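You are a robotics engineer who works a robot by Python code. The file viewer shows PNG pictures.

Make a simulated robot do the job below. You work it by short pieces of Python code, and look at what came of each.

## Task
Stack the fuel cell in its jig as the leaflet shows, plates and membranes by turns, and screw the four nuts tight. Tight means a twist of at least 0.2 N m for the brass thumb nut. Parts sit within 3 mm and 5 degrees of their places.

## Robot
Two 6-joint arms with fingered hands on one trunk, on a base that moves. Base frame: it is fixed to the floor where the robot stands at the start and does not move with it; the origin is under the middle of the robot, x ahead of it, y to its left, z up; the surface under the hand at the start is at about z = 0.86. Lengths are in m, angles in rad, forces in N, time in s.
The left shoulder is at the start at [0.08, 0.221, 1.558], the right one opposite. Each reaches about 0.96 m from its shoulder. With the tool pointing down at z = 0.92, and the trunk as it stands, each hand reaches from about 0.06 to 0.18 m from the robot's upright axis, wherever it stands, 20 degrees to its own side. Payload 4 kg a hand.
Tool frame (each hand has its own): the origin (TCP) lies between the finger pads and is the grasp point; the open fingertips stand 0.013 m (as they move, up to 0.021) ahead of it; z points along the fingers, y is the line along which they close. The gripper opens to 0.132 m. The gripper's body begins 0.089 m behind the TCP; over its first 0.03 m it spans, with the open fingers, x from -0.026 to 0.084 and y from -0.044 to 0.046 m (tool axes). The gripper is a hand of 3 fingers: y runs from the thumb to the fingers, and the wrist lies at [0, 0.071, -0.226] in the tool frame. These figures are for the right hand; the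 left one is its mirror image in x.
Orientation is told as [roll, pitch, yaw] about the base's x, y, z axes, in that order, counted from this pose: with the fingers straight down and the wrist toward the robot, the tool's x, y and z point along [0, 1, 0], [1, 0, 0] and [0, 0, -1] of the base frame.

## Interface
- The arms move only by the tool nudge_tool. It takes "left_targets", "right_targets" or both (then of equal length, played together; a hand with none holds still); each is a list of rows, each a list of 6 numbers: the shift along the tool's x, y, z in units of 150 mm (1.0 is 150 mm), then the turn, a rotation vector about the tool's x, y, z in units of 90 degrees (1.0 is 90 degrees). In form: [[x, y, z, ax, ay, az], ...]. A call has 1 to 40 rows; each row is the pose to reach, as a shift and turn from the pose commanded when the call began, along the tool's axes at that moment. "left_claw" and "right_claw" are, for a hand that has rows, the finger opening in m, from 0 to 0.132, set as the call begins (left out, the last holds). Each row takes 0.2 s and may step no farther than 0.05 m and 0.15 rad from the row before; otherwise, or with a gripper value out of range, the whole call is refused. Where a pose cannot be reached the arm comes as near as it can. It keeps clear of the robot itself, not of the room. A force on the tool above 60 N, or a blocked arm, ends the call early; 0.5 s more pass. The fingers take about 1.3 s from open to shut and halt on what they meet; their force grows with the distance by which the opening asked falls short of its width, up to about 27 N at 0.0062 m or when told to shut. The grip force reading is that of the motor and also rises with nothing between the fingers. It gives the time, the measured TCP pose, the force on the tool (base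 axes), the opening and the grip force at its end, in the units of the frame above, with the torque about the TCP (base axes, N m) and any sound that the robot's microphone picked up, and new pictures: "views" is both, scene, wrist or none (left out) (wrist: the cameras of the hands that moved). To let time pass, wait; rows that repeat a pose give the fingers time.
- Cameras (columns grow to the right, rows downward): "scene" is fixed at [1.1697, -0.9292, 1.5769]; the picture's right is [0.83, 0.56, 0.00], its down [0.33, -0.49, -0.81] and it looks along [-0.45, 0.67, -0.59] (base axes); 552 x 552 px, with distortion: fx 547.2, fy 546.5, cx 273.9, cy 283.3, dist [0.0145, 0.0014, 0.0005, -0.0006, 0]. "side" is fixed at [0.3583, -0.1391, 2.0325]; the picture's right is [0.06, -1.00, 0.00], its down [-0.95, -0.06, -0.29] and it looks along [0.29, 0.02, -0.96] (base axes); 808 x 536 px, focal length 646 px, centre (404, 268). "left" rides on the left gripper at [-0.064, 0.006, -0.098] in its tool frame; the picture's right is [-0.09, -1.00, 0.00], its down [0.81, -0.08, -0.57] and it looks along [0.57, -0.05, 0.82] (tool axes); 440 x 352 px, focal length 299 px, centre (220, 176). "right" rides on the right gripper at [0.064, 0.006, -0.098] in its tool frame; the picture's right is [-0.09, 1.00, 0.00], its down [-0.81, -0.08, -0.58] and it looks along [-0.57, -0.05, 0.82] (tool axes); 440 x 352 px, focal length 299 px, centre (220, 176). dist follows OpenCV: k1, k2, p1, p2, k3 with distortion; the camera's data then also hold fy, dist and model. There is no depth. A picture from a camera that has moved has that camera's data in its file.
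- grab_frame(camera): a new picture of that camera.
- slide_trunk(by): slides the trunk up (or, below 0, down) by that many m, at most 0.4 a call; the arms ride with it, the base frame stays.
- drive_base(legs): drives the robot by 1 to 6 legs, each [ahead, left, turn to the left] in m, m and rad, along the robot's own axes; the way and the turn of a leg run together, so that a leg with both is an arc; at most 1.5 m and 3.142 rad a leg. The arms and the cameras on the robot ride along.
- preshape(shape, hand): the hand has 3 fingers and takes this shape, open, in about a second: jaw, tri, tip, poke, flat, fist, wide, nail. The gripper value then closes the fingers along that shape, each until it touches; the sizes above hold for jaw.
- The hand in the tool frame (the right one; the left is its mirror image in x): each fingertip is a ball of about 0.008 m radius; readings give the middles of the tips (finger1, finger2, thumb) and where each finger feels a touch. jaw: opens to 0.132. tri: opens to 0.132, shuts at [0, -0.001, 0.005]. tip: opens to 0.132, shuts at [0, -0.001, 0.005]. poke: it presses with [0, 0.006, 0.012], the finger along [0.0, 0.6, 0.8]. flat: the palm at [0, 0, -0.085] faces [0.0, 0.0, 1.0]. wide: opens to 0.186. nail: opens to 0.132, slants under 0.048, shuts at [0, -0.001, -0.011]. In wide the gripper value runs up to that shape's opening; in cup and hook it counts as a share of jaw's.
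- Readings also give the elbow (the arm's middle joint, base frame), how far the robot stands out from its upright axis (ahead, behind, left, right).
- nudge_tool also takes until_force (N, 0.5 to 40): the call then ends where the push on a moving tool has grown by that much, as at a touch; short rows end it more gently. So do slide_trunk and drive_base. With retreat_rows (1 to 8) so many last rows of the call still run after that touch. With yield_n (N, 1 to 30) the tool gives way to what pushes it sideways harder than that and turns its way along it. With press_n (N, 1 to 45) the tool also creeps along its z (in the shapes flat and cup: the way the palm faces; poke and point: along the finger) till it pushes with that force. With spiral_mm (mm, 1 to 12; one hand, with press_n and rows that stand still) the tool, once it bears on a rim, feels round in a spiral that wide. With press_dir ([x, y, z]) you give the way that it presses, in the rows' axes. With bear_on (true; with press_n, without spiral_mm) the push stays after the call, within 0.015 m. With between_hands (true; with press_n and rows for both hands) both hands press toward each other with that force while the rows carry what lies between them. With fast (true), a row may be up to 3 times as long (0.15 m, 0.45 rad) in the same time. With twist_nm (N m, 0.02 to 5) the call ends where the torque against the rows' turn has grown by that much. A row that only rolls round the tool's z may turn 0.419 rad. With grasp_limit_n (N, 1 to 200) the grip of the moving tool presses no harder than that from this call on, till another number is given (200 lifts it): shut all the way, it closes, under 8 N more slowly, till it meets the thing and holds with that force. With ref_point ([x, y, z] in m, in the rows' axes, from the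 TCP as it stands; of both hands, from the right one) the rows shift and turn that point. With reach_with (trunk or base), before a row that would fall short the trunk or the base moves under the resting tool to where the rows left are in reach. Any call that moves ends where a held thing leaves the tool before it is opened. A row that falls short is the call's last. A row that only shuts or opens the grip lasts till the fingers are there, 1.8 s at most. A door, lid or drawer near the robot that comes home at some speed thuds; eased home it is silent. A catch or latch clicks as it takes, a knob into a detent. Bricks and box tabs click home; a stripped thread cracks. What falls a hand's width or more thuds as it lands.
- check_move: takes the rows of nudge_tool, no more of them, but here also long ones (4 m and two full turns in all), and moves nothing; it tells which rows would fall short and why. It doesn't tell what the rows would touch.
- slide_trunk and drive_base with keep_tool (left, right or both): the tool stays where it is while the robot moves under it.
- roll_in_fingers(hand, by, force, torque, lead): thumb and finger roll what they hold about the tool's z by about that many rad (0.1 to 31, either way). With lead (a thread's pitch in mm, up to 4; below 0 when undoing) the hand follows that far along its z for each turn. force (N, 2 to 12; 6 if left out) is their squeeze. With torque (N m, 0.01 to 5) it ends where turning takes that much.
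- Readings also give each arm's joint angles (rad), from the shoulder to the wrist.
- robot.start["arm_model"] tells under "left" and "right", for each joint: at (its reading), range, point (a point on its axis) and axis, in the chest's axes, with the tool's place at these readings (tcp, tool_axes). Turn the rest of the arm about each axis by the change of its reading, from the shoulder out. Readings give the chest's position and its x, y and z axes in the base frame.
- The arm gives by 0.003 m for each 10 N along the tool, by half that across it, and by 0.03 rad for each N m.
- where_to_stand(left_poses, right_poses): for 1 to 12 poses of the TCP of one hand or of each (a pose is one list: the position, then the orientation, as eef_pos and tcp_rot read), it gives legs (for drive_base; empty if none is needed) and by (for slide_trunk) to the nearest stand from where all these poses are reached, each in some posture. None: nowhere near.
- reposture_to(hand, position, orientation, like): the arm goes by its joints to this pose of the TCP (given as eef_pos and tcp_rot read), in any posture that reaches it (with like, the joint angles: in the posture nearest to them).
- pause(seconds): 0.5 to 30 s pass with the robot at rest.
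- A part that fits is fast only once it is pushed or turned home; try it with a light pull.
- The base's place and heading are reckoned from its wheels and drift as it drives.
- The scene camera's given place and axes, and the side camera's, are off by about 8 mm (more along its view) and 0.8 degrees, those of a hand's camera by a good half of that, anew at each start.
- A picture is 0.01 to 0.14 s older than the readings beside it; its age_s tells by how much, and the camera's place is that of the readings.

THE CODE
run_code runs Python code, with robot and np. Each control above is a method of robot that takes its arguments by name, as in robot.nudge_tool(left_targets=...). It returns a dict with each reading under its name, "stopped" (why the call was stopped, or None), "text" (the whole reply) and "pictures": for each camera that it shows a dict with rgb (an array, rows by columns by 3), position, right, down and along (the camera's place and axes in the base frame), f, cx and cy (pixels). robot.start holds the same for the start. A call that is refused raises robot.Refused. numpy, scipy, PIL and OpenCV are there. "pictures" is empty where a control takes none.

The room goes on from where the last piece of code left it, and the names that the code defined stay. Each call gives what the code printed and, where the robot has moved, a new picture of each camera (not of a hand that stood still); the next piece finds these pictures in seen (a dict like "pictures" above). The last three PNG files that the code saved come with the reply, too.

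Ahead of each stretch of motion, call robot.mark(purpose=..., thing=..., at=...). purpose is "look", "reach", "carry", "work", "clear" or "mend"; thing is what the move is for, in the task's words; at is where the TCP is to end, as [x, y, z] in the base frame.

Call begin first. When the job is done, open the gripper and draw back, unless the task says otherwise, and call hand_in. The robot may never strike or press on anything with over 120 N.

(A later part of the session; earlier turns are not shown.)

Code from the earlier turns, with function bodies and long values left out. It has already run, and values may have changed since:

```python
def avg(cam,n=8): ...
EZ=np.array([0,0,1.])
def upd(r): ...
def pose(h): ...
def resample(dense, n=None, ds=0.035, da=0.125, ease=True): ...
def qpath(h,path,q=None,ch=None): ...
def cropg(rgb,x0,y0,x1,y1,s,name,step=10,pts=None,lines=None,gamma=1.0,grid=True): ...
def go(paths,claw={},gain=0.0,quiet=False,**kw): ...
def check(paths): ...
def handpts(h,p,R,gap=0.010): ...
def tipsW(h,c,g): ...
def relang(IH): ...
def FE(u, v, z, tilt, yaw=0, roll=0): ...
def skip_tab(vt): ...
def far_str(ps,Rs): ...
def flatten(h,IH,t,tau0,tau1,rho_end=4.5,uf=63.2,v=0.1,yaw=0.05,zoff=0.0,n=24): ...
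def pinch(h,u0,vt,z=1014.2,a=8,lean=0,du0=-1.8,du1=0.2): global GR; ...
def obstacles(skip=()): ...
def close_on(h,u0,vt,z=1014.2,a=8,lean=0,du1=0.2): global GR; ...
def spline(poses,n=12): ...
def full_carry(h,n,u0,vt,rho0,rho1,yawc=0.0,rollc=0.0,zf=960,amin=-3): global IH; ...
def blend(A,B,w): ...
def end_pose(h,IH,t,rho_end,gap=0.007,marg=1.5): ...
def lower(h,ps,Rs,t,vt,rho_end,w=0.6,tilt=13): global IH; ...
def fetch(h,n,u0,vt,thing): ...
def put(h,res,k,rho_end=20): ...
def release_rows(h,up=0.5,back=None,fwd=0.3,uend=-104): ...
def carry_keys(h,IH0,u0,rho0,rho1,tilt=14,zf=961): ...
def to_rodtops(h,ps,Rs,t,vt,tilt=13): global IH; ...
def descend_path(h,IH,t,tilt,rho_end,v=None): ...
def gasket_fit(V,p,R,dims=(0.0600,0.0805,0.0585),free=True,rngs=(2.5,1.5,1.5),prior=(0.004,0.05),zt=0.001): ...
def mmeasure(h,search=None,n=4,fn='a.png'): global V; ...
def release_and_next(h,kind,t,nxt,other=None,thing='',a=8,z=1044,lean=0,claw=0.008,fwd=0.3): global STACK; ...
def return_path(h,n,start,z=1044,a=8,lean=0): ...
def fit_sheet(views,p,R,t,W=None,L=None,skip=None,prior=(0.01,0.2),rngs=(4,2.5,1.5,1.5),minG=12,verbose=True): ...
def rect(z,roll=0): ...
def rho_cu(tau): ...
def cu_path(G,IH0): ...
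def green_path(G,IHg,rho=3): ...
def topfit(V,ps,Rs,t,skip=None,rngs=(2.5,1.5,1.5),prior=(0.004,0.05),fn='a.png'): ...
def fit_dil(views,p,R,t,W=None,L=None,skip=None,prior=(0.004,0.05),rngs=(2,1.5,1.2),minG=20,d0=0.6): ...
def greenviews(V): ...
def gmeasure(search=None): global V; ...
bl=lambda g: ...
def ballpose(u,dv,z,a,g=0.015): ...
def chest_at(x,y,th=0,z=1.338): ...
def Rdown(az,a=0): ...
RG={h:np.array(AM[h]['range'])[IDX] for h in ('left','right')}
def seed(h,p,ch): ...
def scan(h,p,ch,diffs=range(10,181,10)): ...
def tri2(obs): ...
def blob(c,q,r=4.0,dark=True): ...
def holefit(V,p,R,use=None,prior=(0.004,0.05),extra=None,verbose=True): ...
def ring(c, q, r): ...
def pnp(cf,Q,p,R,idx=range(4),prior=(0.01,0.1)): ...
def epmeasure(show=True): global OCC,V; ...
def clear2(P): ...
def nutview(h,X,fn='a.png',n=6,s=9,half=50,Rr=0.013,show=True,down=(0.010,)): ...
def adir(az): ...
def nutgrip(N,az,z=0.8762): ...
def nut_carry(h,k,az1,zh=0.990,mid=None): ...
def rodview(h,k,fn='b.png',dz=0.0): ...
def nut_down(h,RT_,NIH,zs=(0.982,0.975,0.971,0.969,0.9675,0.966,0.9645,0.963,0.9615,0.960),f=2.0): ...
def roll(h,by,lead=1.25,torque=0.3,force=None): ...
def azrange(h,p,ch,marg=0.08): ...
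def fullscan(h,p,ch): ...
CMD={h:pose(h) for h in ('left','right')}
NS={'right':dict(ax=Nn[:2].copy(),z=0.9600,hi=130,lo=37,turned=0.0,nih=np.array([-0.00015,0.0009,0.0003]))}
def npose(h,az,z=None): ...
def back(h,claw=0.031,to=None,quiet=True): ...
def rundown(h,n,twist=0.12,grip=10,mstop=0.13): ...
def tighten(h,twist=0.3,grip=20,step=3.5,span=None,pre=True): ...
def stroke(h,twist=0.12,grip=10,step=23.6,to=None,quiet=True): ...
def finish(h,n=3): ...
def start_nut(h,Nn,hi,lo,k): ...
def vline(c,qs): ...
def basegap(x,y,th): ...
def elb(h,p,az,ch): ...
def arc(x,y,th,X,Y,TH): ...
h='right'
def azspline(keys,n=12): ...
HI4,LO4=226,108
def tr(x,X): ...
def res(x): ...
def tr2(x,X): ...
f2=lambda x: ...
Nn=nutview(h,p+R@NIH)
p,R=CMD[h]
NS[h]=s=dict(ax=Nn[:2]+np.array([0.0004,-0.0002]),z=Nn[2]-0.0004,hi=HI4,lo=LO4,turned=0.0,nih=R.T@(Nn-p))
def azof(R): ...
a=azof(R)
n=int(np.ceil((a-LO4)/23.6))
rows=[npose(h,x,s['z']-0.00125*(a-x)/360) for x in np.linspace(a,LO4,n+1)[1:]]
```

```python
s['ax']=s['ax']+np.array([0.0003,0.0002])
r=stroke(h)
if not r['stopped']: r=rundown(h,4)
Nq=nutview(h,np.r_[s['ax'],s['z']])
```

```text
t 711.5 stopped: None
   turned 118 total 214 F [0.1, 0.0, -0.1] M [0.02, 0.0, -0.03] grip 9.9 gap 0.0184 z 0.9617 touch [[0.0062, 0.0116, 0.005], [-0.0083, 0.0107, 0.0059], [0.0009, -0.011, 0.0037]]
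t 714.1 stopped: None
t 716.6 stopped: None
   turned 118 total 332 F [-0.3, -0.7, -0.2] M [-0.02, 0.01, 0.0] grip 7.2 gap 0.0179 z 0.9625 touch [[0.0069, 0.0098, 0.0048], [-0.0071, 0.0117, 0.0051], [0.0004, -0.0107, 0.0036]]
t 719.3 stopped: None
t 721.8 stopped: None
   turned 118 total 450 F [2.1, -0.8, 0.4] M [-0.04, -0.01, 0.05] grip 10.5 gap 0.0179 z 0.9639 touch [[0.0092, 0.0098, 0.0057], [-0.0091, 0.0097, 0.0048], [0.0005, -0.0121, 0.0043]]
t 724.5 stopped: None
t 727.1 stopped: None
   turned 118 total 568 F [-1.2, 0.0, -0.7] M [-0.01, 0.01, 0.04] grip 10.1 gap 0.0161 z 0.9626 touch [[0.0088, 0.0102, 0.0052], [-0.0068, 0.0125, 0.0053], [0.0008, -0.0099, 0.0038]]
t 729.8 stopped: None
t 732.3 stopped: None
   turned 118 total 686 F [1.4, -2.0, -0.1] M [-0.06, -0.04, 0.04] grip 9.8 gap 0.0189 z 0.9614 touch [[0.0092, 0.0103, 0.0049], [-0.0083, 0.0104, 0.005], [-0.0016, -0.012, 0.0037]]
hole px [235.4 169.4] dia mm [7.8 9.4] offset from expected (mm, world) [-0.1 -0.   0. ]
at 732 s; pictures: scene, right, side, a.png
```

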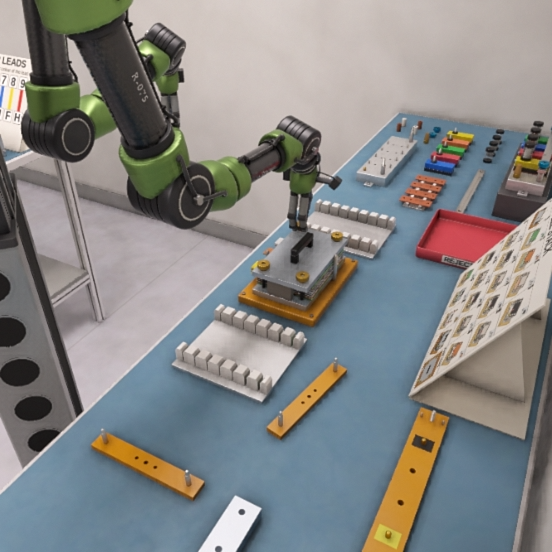

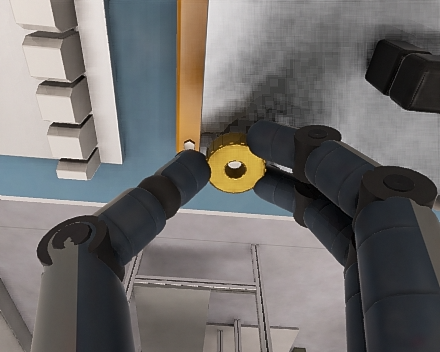

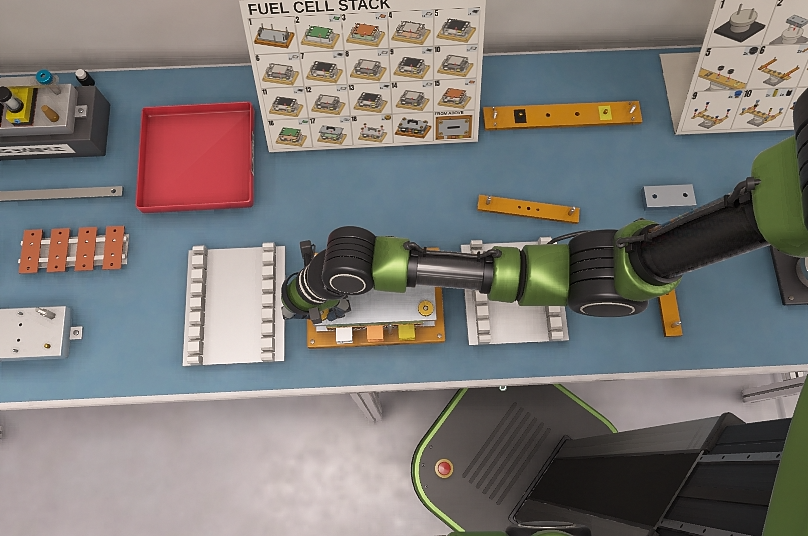

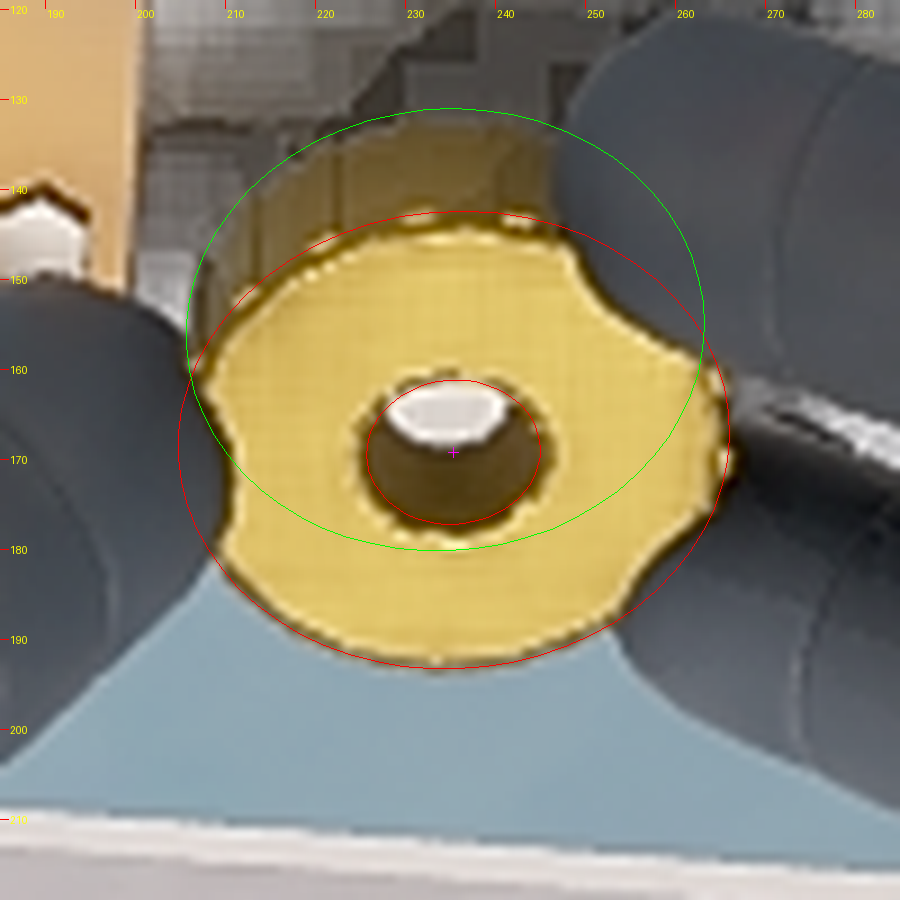

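```python
r=rundown(h,7)
Nq=nutview(h,np.r_[s['ax'],s['z']]); print(s)
```

```text
t 734.9 stopped: None
t 737.5 stopped: None
   turned 118 total 804 F [-1.2, 1.5, 0.6] M [0.02, -0.05, 0.04] grip 7.3 gap 0.0176 z 0.9607 touch [[0.0063, 0.0107, 0.0049], [-0.0083, 0.0107, 0.0056], [0.0006, -0.0107, 0.003]]
t 740.1 stopped: None
t 742.6 stopped: None
   turned 118 total 922 F [1.8, 0.8, 0.8] M [0.0, -0.03, 0.02] grip 9.8 gap 0.0169 z 0.9605 touch [[0.0088, 0.009, 0.0044], [-0.0079, 0.0114, 0.0048], [-0.0006, -0.0117, 0.0037]]
t 745.2 stopped: None
t 747.9 stopped: None
   turned 118 total 1040 F [-1.4, -0.1, 0.4] M [-0.02, -0.01, 0.03] grip 10.1 gap 0.0172 z 0.9613 touch [[0.0071, 0.0112, 0.0052], [-0.0076, 0.0113, 0.0045], [0.0011, -0.0108, 0.0038]]
t 750.5 stopped: None
t 753.2 stopped: None
   turned 118 total 1158 F [-0.1, -1.0, 0.3] M [-0.01, -0.01, 0.03] grip 9.9 gap 0.0185 z 0.9612 touch [[0.0095, 0.0088, 0.0046], [-0.0082, 0.0107, 0.0051], [-0.0018, -0.0119, 0.004]]
t 755.9 stopped: None
t 758.5 stopped: None
   turned 118 total 1276 F [-1.4, -0.2, 0.1] M [-0.03, -0.04, 0.04] grip 10.3 gap 0.0171 z 0.9593 touch [[0.0073, 0.0108, 0.0046], [-0.0083, 0.0111, 0.0048], [0.0001, -0.0107, 0.0038]]
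t 761.2 stopped: None
t 763.4 stopped: None
   turned 118 total 1394 F [-0.4, 0.5, -1.0] M [0.0, -0.02, 0.03] grip 6.6 gap 0.018 z 0.9591 touch [[0.0098, 0.01, 0.005], [-0.0093, 0.0107, 0.0056], [-0.0022, -0.0114, 0.004]]
t 766.1 stopped: None
t 768.4 stopped: None
   turned 118 total 1512 F [-1.0, -0.7, 0.4] M [-0.06, 0.0, 0.02] grip 10.3 gap 0.0151 z 0.9581 touch [[0.0076, 0.0111, 0.0046], [-0.0081, 0.0105, 0.0062], [0.0006, -0.0112, 0.0035]]
hole px [235.2 168.7] dia mm [7.9 9.2] offset from expected (mm, world) [0.3 0.2 0. ]
{'ax': array([0.6039, 0.0161]), 'z': np.float64(0.95665362628622), 'hi': 226, 'lo': 108, 'turned': np.float64(1511.8188984031551), 'nih': array([-0.0001,  0.0009,  0.0016])}
at 768 s; pictures: scene, right, side, a.png
```

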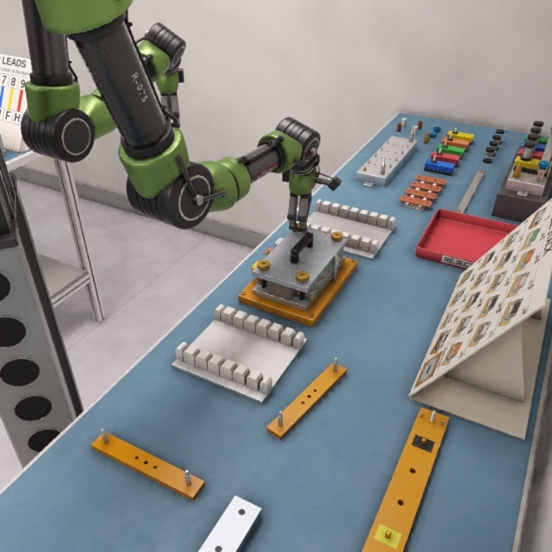

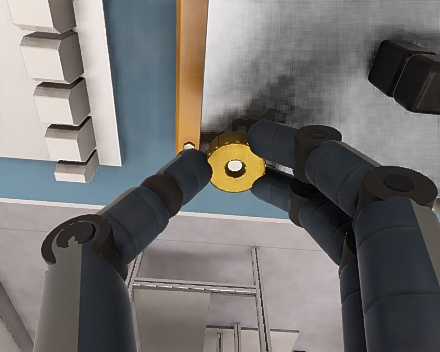

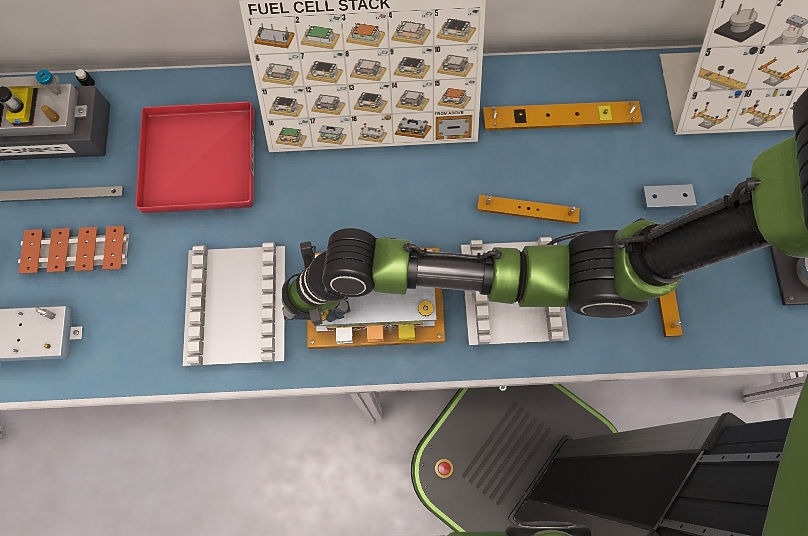

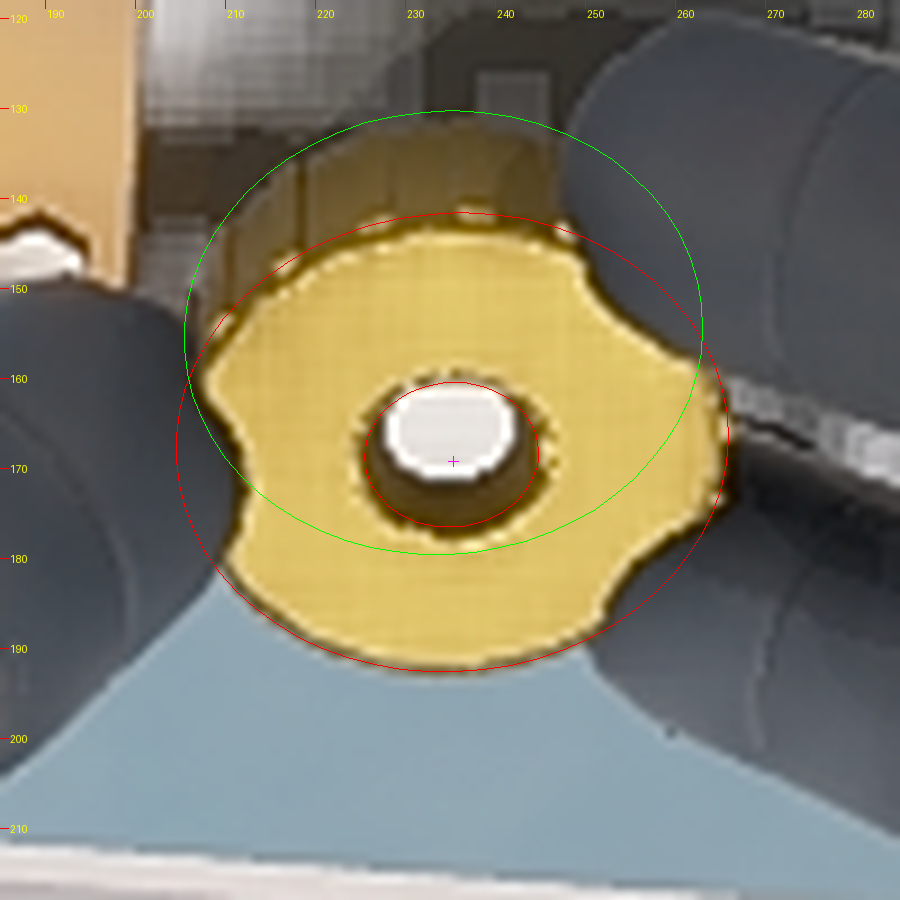

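```python
r=finish(h); print(s)
r=upd(robot.pause(seconds=1.0)); print(r['right_moment'],r['right_ft_force'],r['right_grip_force'],r.get('right_touch'), azof(pose(h)[1]))
```

```text
t 771.0 stopped: None
t 777.1 stopped: stopped in row 20 (right hand): the torque grew by the amount asked; the commanded pose is now the measured one
  right J [-46.9  93.6 957.7] err [ 0.4  0.3 -0.1] [ 0.07  0.14 12.13] F [3.2, 0.0, 0.2] M [-0.03, -0.09, 0.24] gap 0.0175 grip 20.2 q [-0.55  0.22  1.36  0.42 -1.    2.46]
  | stopped in row 20 (right hand): the torque grew by the amount asked; the commanded pose is now the measured one
   turned 106 total 1618 F [3.2, 0.0, 0.2] M [-0.03, -0.09, 0.24] grip 20.2 gap 0.0175 z 0.9577 touch [[0.0083, 0.0074, 0.0045], [-0.0077, 0.0113, 0.0055], [0.0013, -0.0116, 0.0025]]
{'ax': array([0.6039, 0.0161]), 'z': np.float64(0.956286007919584), 'hi': 226, 'lo': 108, 'turned': np.float64(1617.6929879943261), 'nih': array([-0.0001,  0.0009,  0.0016])}
[-0.03, -0.04, 0.22] [1.8, -0.9, 1.1] 20.0 [[0.008, 0.0088, 0.0038], [-0.0087, 0.011, 0.0043], [0.0009, -0.0127, 0.0025]] 120.12591040882899
at 778 s; pictures: scene, right, side
```

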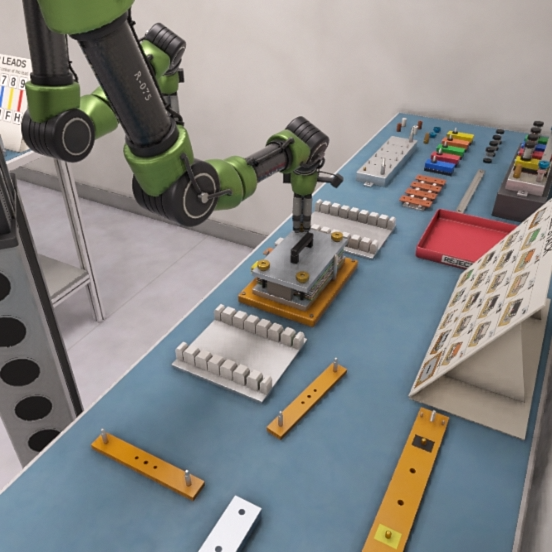

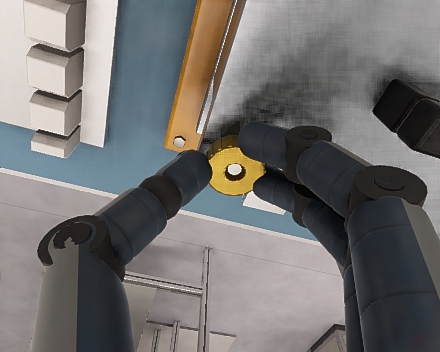

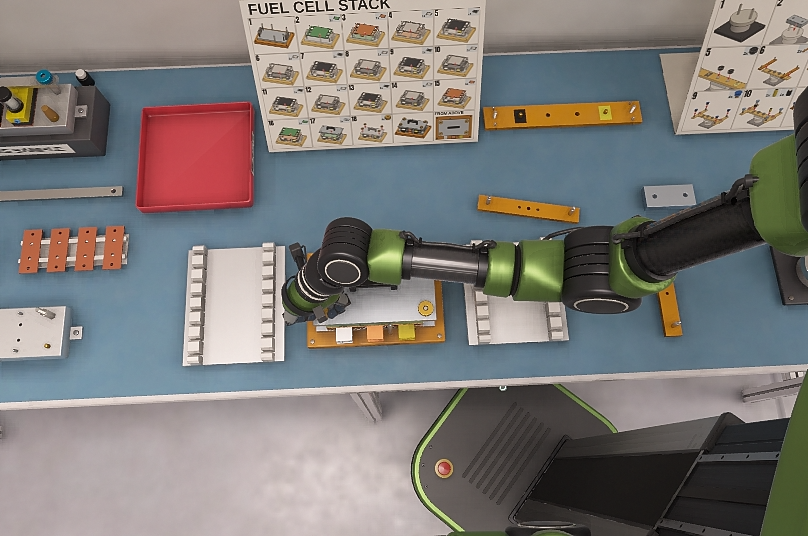

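```python
r=tighten(h,twist=0.09,step=1.5,span=9,pre=False)
r=upd(robot.pause(seconds=1.0)); print(r['right_moment'],r['right_ft_force'],r['right_grip_force'],r.get('right_touch'))
Nq=nutview(h,np.r_[s['ax'],0.956])
```

```text
t 779.5 stopped: stopped in row 4 (right hand): the torque grew by the amount asked; the commanded pose is now the measured one
  right J [-46.5  93.8 957.7] err [ 0.8  0.4 -0.2] [-0.25  0.04  5.22] F [1.6, 1.0, -0.2] M [0.0, -0.05, 0.25] gap 0.0175 grip 20.4 q [-0.56  0.21  1.37  0.37 -0.98  2.55]
  | stopped in row 4 (right hand): the torque grew by the amount asked; the commanded pose is now the measured one
   turned 3.8 total 1621 F [1.6, 1.0, -0.2] M [0.0, -0.05, 0.25] grip 20.4 gap 0.0175 touch [[0.0069, 0.0071, 0.0038], [-0.0089, 0.0109, 0.0051], [0.0008, -0.0122, 0.0023]]
[-0.01, -0.04, 0.31] [2.6, 1.8, -0.1] 20.1 [[0.0067, 0.0084, 0.0038], [-0.0092, 0.0112, 0.0046], [-0.0002, -0.0119, 0.0027]]
hole px [235.9 172. ] dia mm [8.3 9.8] offset from expected (mm, world) [-0.4 -0.2  0. ]
at 781 s; pictures: scene, right, side, a.png
```

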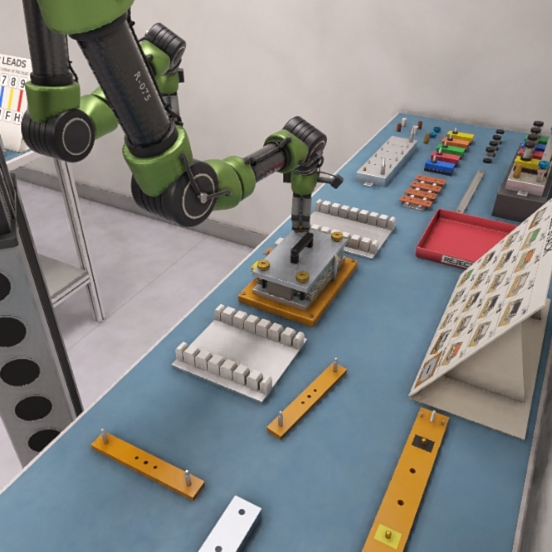

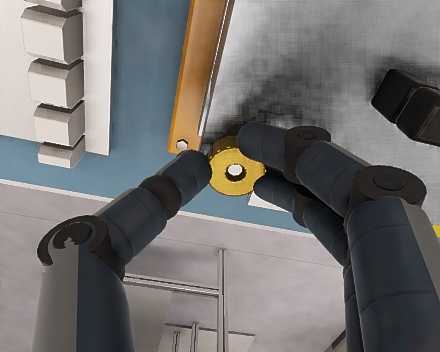

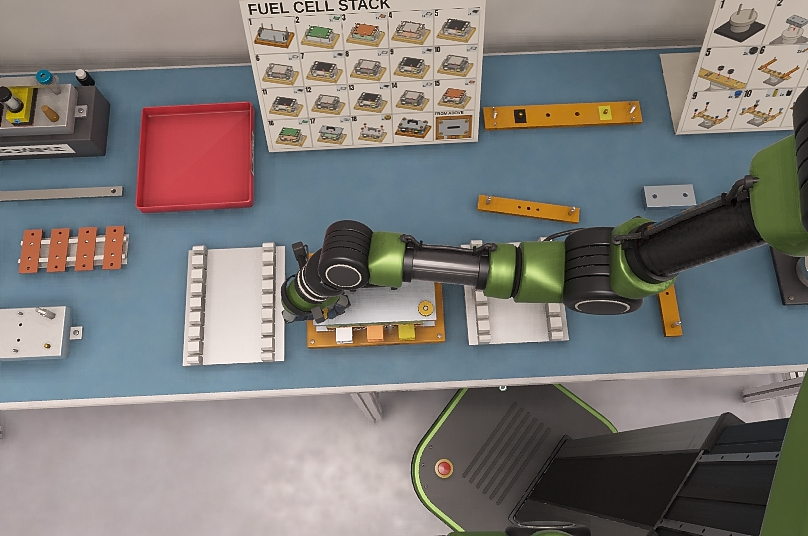

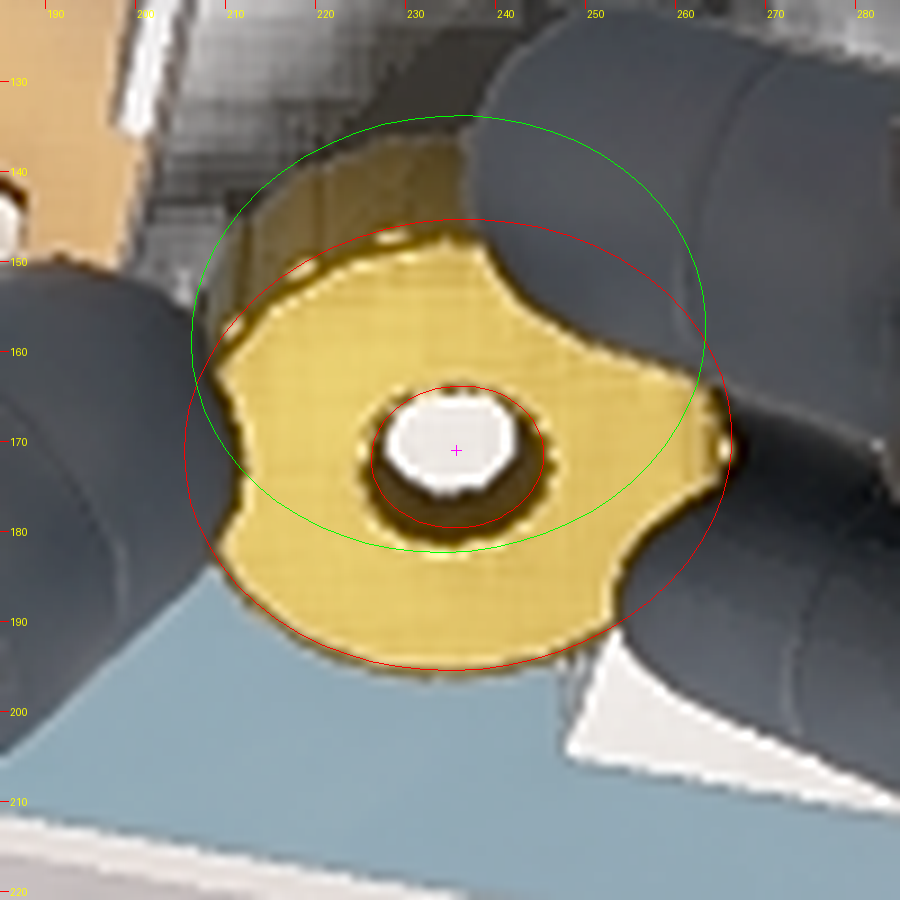

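```python
p0,R0_=CMD[h]; a0=azof(R0_); N1=np.array([0.6255,-0.1628,0.9555]); AZC=150
H=N1+adir(AZC)*0.0009; H[2]=0.987
keys=[[*(p0+EZ*0.024),a0],[p0[0]+0.003,p0[1]-0.025,0.999,a0+5],[H[0]-0.003,H[1]+0.03,1.001,AZC-4],[*H,AZC]]
path=[(p0,R0_),(p0+EZ*0.003,R0_),(p0+EZ*0.012,R0_),(p0+EZ*0.024,R0_)]+resample(azspline(keys),ds=0.04,da=0.13)
print(len(path),min(clear2(handpts(h,P_,R_,0.036)) for P_,R_ in path))
if check({h:path}):
    robot.mark(purpose='reach',thing='first thumb nut',at=[0.6255,-0.163,0.957])
    r=go({h:path},claw={h:0.036}); CMD[h]=pose(h)
    N1h=nutview(h,N1)
```

```text
11 (15.0, 'handle')
every row is in reach
t 784.1 stopped: None
  right J [-45.5 -89.2 989.8] err [ 0.2 -2.   2.8] [ 0.28  0.29 -0.25] F [-0.2, 0.9, 0.3] M [-0.03, 0.01, -0.03] gap 0.0365 grip 0.1 q [-0.38 -0.19  1.91  0.66 -1.48  1.92]
hole px [230.8 132.3] dia mm [8.3 9.6] offset from expected (mm, world) [-0.2 -0.7  0. ]
at 784 s; pictures: scene, right, side, a.png
```

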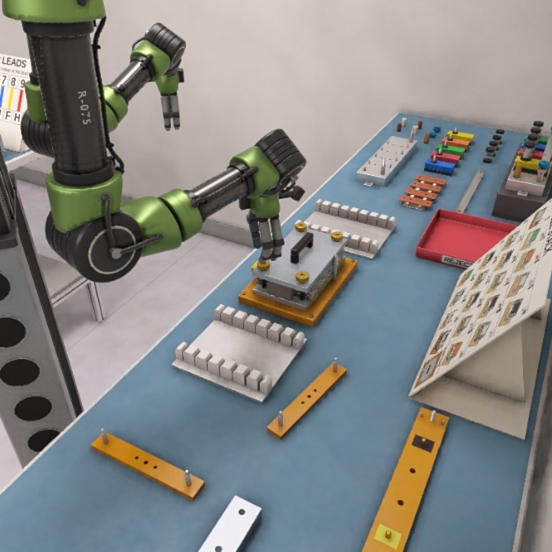

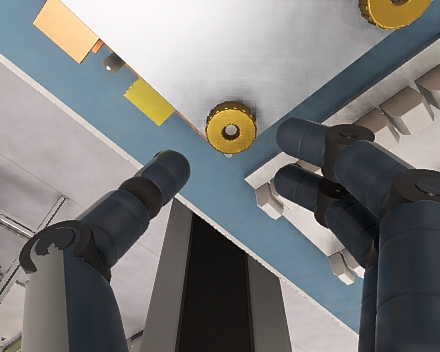

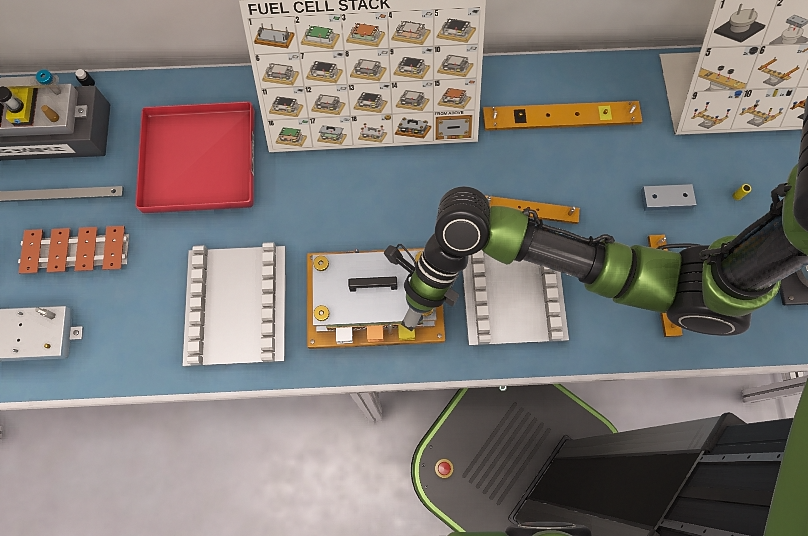

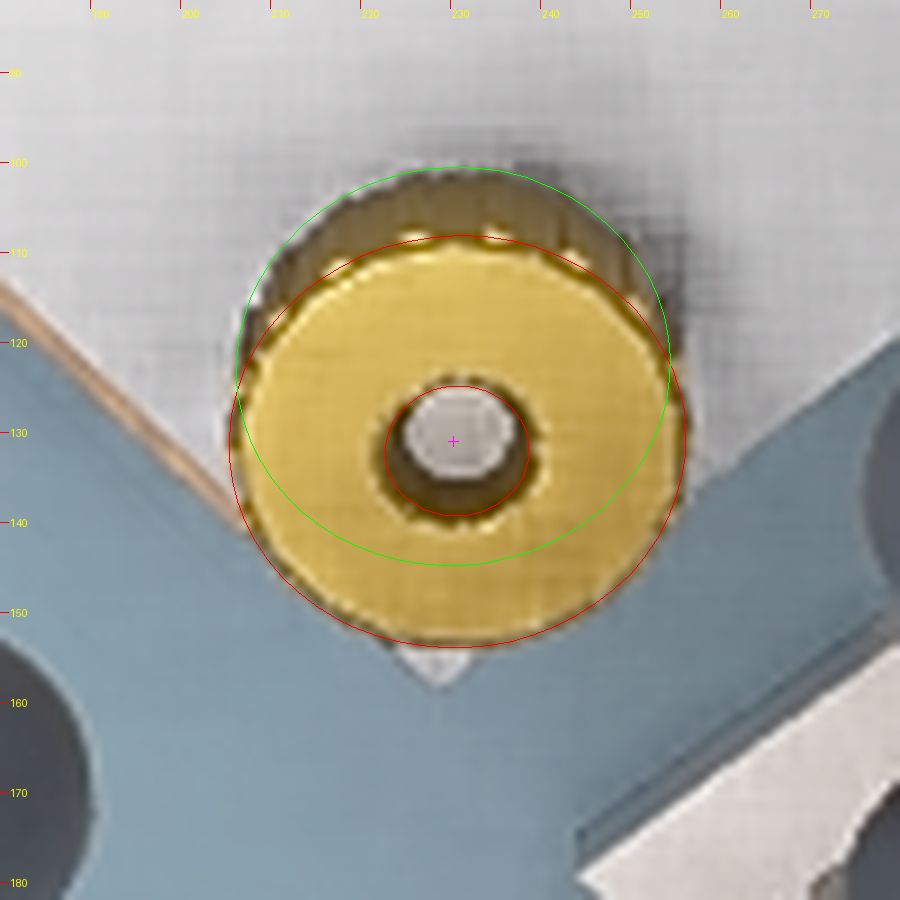

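```python
NS[h]=s=dict(ax=N1h[:2].copy(),z=0.9562,hi=AZC,lo=108,turned=0.0,nih=np.array([-0.00015,0.0009,0.0016]))
r=go({h:[npose(h,AZC,z) for z in (0.979,0.968,0.960,0.9562)]})
Nq=nutview(h,np.r_[s['ax'],0.9555])
```

```text
t 785.3 stopped: None
  right J [-46.1 -87.6 955.8] err [-0.2  0.1 -2. ] [ 0.06 -0.4  -0.25] F [0.1, 0.4, 0.4] M [-0.02, 0.01, -0.02] gap 0.0365 grip 0.0 q [-0.39 -0.18  1.81  0.66 -1.4   1.87]
hole px [236.6 170.9] dia mm [7.3 9.7] offset from expected (mm, world) [-0.3 -1.4  0. ]
at 785 s; pictures: scene, right, side, a.png
```

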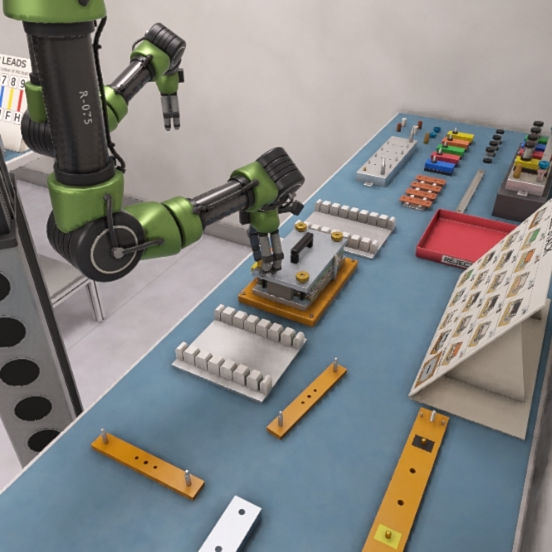

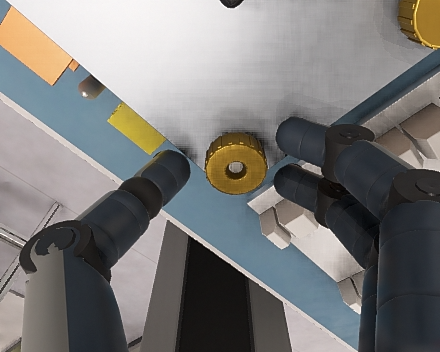

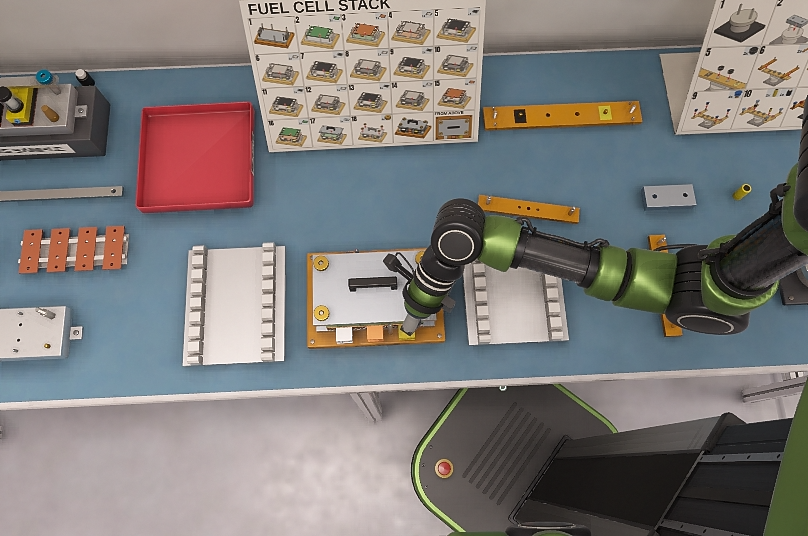

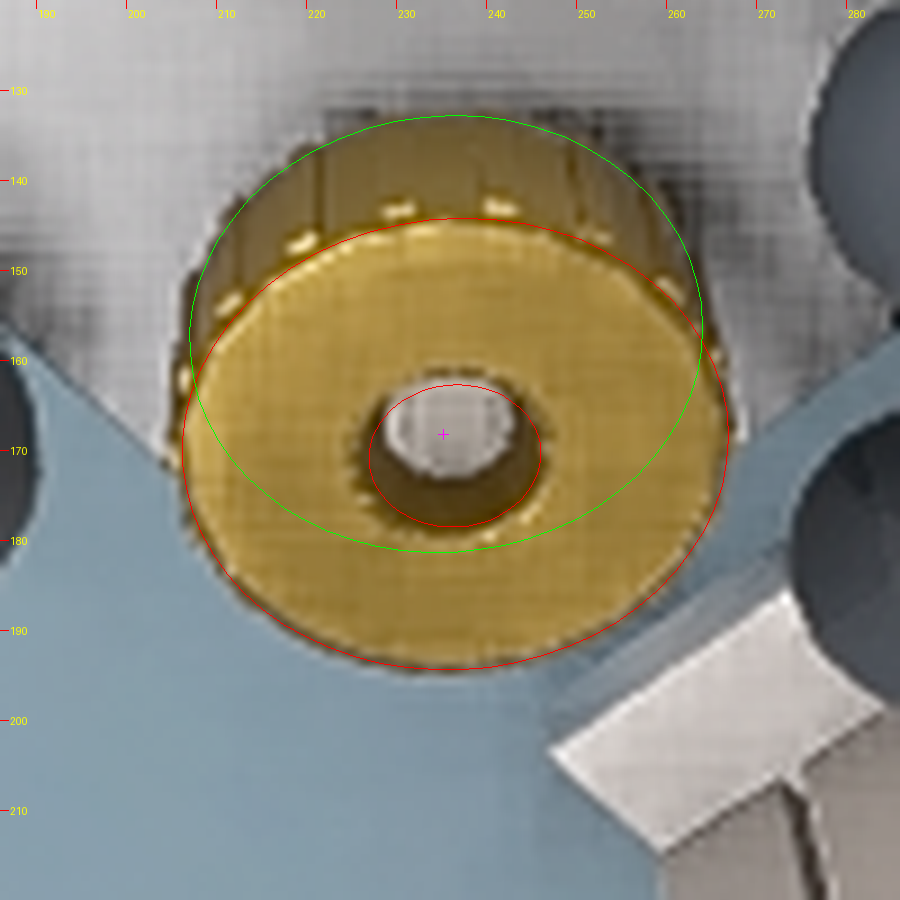

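```python
s['z']+=0.0014; s['ax']=s['ax']+np.array([0.0002,-0.0003])
robot.mark(purpose='work',thing='first thumb nut',at=[0.6255,-0.163,0.957])
r=tighten(h,twist=0.28,grip=20,step=3.0,span=40)
r=upd(robot.pause(seconds=1.0)); print(r['right_moment'],r['right_ft_force'],r['right_grip_force'],r.get('right_touch'),azof(pose(h)[1]))
Nq=nutview(h,np.r_[s['ax'],0.9555])
```

```text
t 786.3 stopped: None
   gripped: F [-0.1, -0.8, 0.5] M [0.01, -0.02, 0.01] grip 0.0 [None, [-0.0072, 0.0108, 0.005], None]
t 790.0 stopped: stopped in row 9 (right hand): the torque grew by the amount asked; the commanded pose is now the measured one
  right J [-44.5 -85.9 956.1] err [ 0.7  1.9 -3. ] [-0.25 -0.29 16.6 ] F [3.2, -1.1, 0.8] M [-0.02, 0.0, 0.22] gap 0.0199 grip 20.2 q [-0.44 -0.24  1.86  0.51 -1.14  2.26]
  | stopped in row 9 (right hand): the torque grew by the amount asked; the commanded pose is now the measured one
   turned 23.1 total 23 F [3.2, -1.1, 0.8] M [-0.02, 0.0, 0.22] grip 20.2 gap 0.0199 touch [[0.0074, 0.0099, 0.0038], [-0.0084, 0.0111, 0.0049], [0.0012, -0.0101, 0.0019]]
[-0.02, -0.02, 0.25] [2.1, -0.7, 0.3] 19.8 [[0.0082, 0.0102, 0.0042], [-0.0086, 0.0111, 0.0052], [0.0011, -0.0114, 0.0027]] 126.60033349380728
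hole px [236.4 172.7] dia mm [8.  9.3] offset from expected (mm, world) [0.  1.2 0. ]
at 791 s; pictures: scene, right, side, a.png
```

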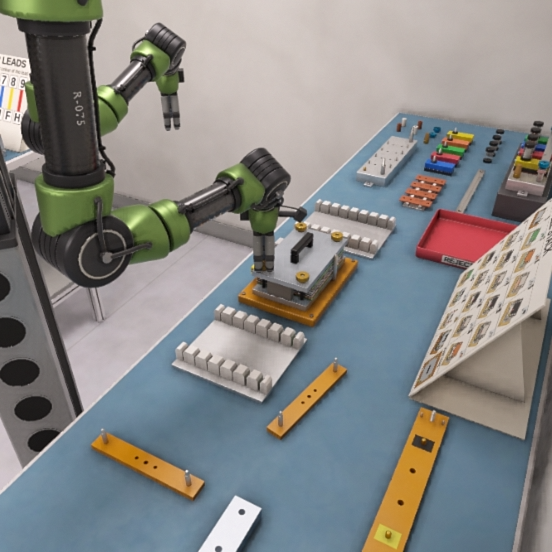

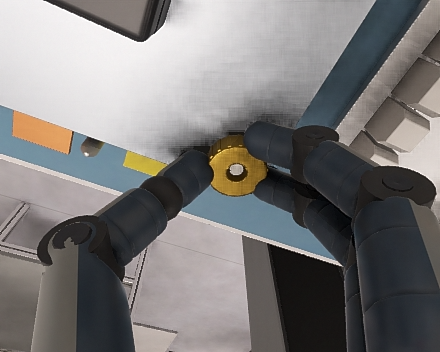

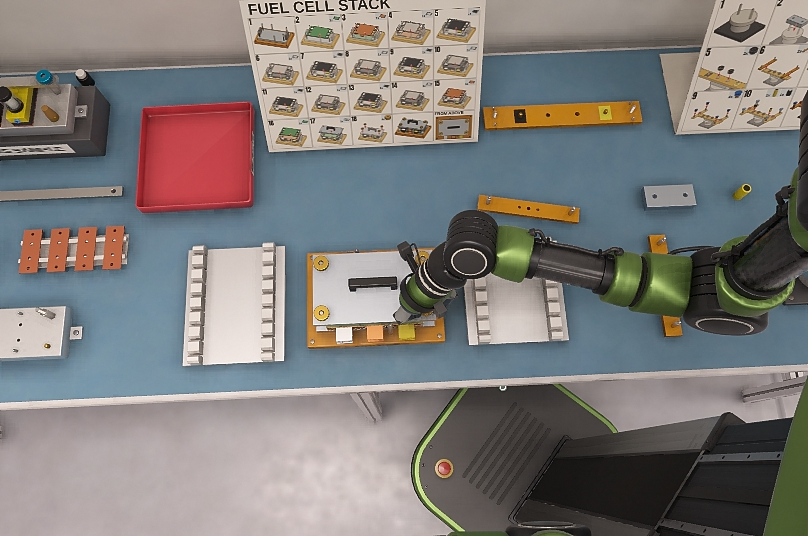

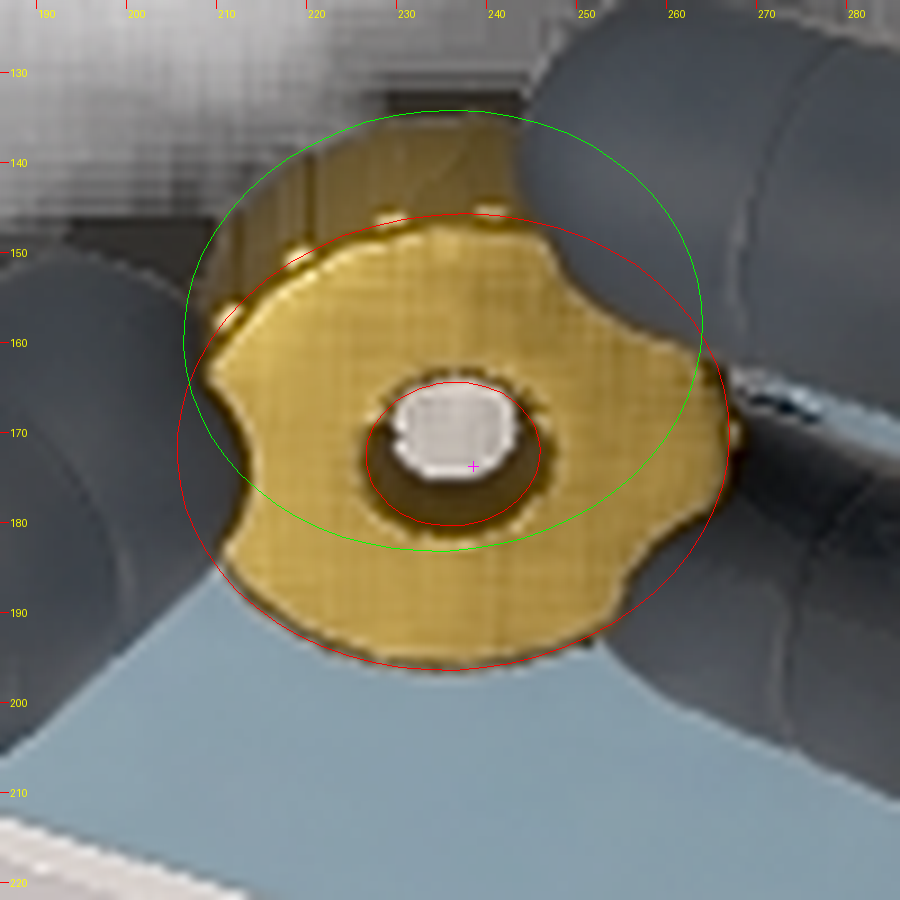

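```python
p0,R0_=CMD[h]; a0=azof(R0_); T=np.array([0.84,-0.33,1.10])
keys=[[*(p0+EZ*0.024),a0],[p0[0]+0.02,p0[1]-0.012,1.025,a0-3],[0.74,-0.235,1.08,100],[*T,75]]
path=[(p0,R0_),(p0+EZ*0.003,R0_),(p0+EZ*0.012,R0_),(p0+EZ*0.024,R0_)]+resample(azspline(keys),ds=0.042,da=0.13)
Q=qpath(h,path); print(len(path),min(clear2(handpts(h,P_,R_,0.05)) for P_,R_ in path),np.minimum(Q[:,:6]-RG[h][:,0],RG[h][:,1]-Q[:,:6]).min(0).round(2))
if check({h:path}):
    robot.mark(purpose='clear',thing='fuel cell stack',at=[float(x) for x in T])
    r=go({h:path},claw={h:0.05})
cs3=avg('side',10); cn3=avg('scene',10)
cropg(cs3['rgb'],290,225,460,360,5.5,'a.png',grid=False); cropg(cn3['rgb'],225,205,375,335,6,'b.png',grid=False); cropg(cs3['rgb'],240,0,490,155,4,'c.png',grid=False)
```

```text
14 (16.8, 'pinN') [1.39 0.78 0.19 2.35 0.52 0.53]
every row is in reach
t 795.2 stopped: None
  right J [ 150.5 -277.9 1101.7] err [ 0.1 -0.9  1.7] [ 0.18 -0.01 -0.19] F [0.6, 0.6, 0.3] M [0.02, 0.0, 0.02] gap 0.0509 grip 0.0 q [ 0.49 -0.38  2.39  0.49 -1.5   2.43]
at 795 s; pictures: scene, right, side, a.png, b.png, c.png
```

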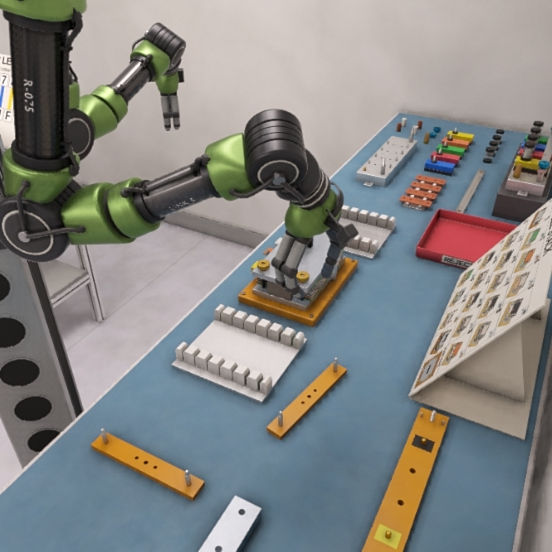

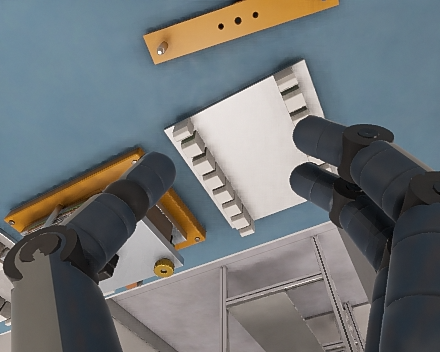

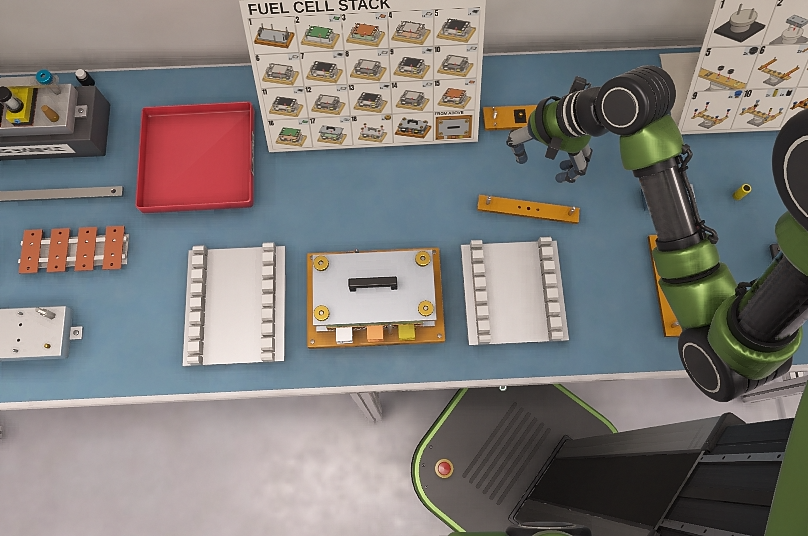

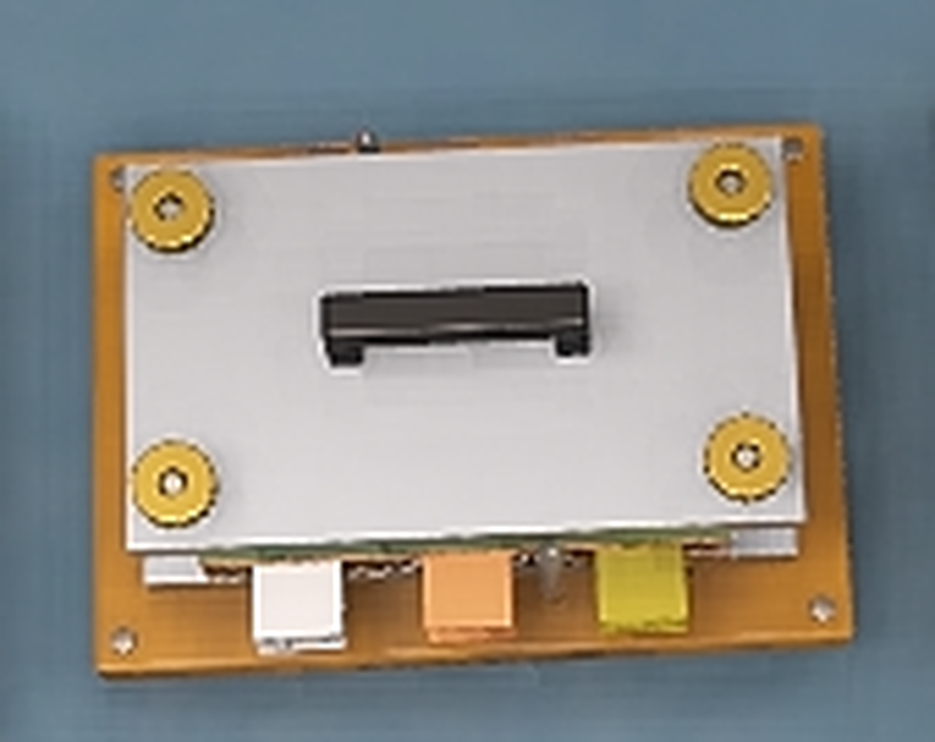

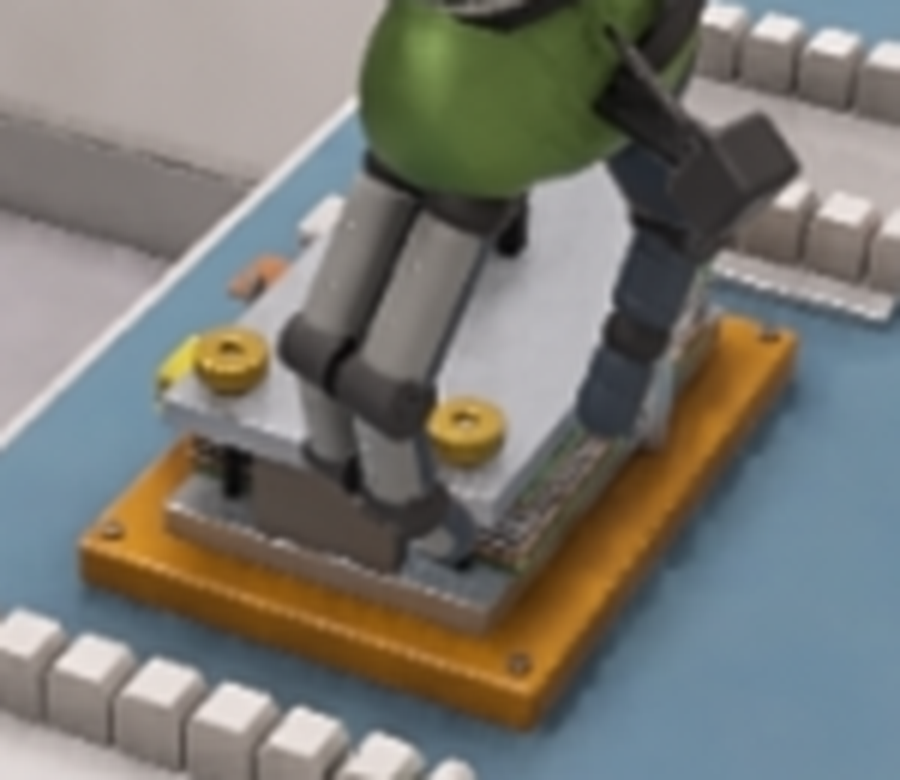

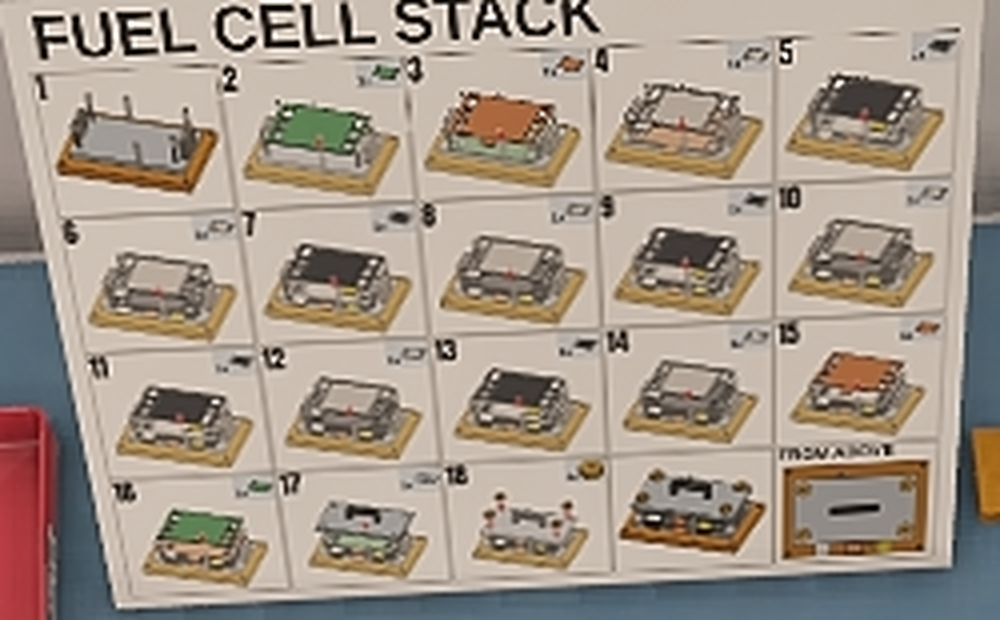

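Request:
hand_in()

```text
Handed in.
```

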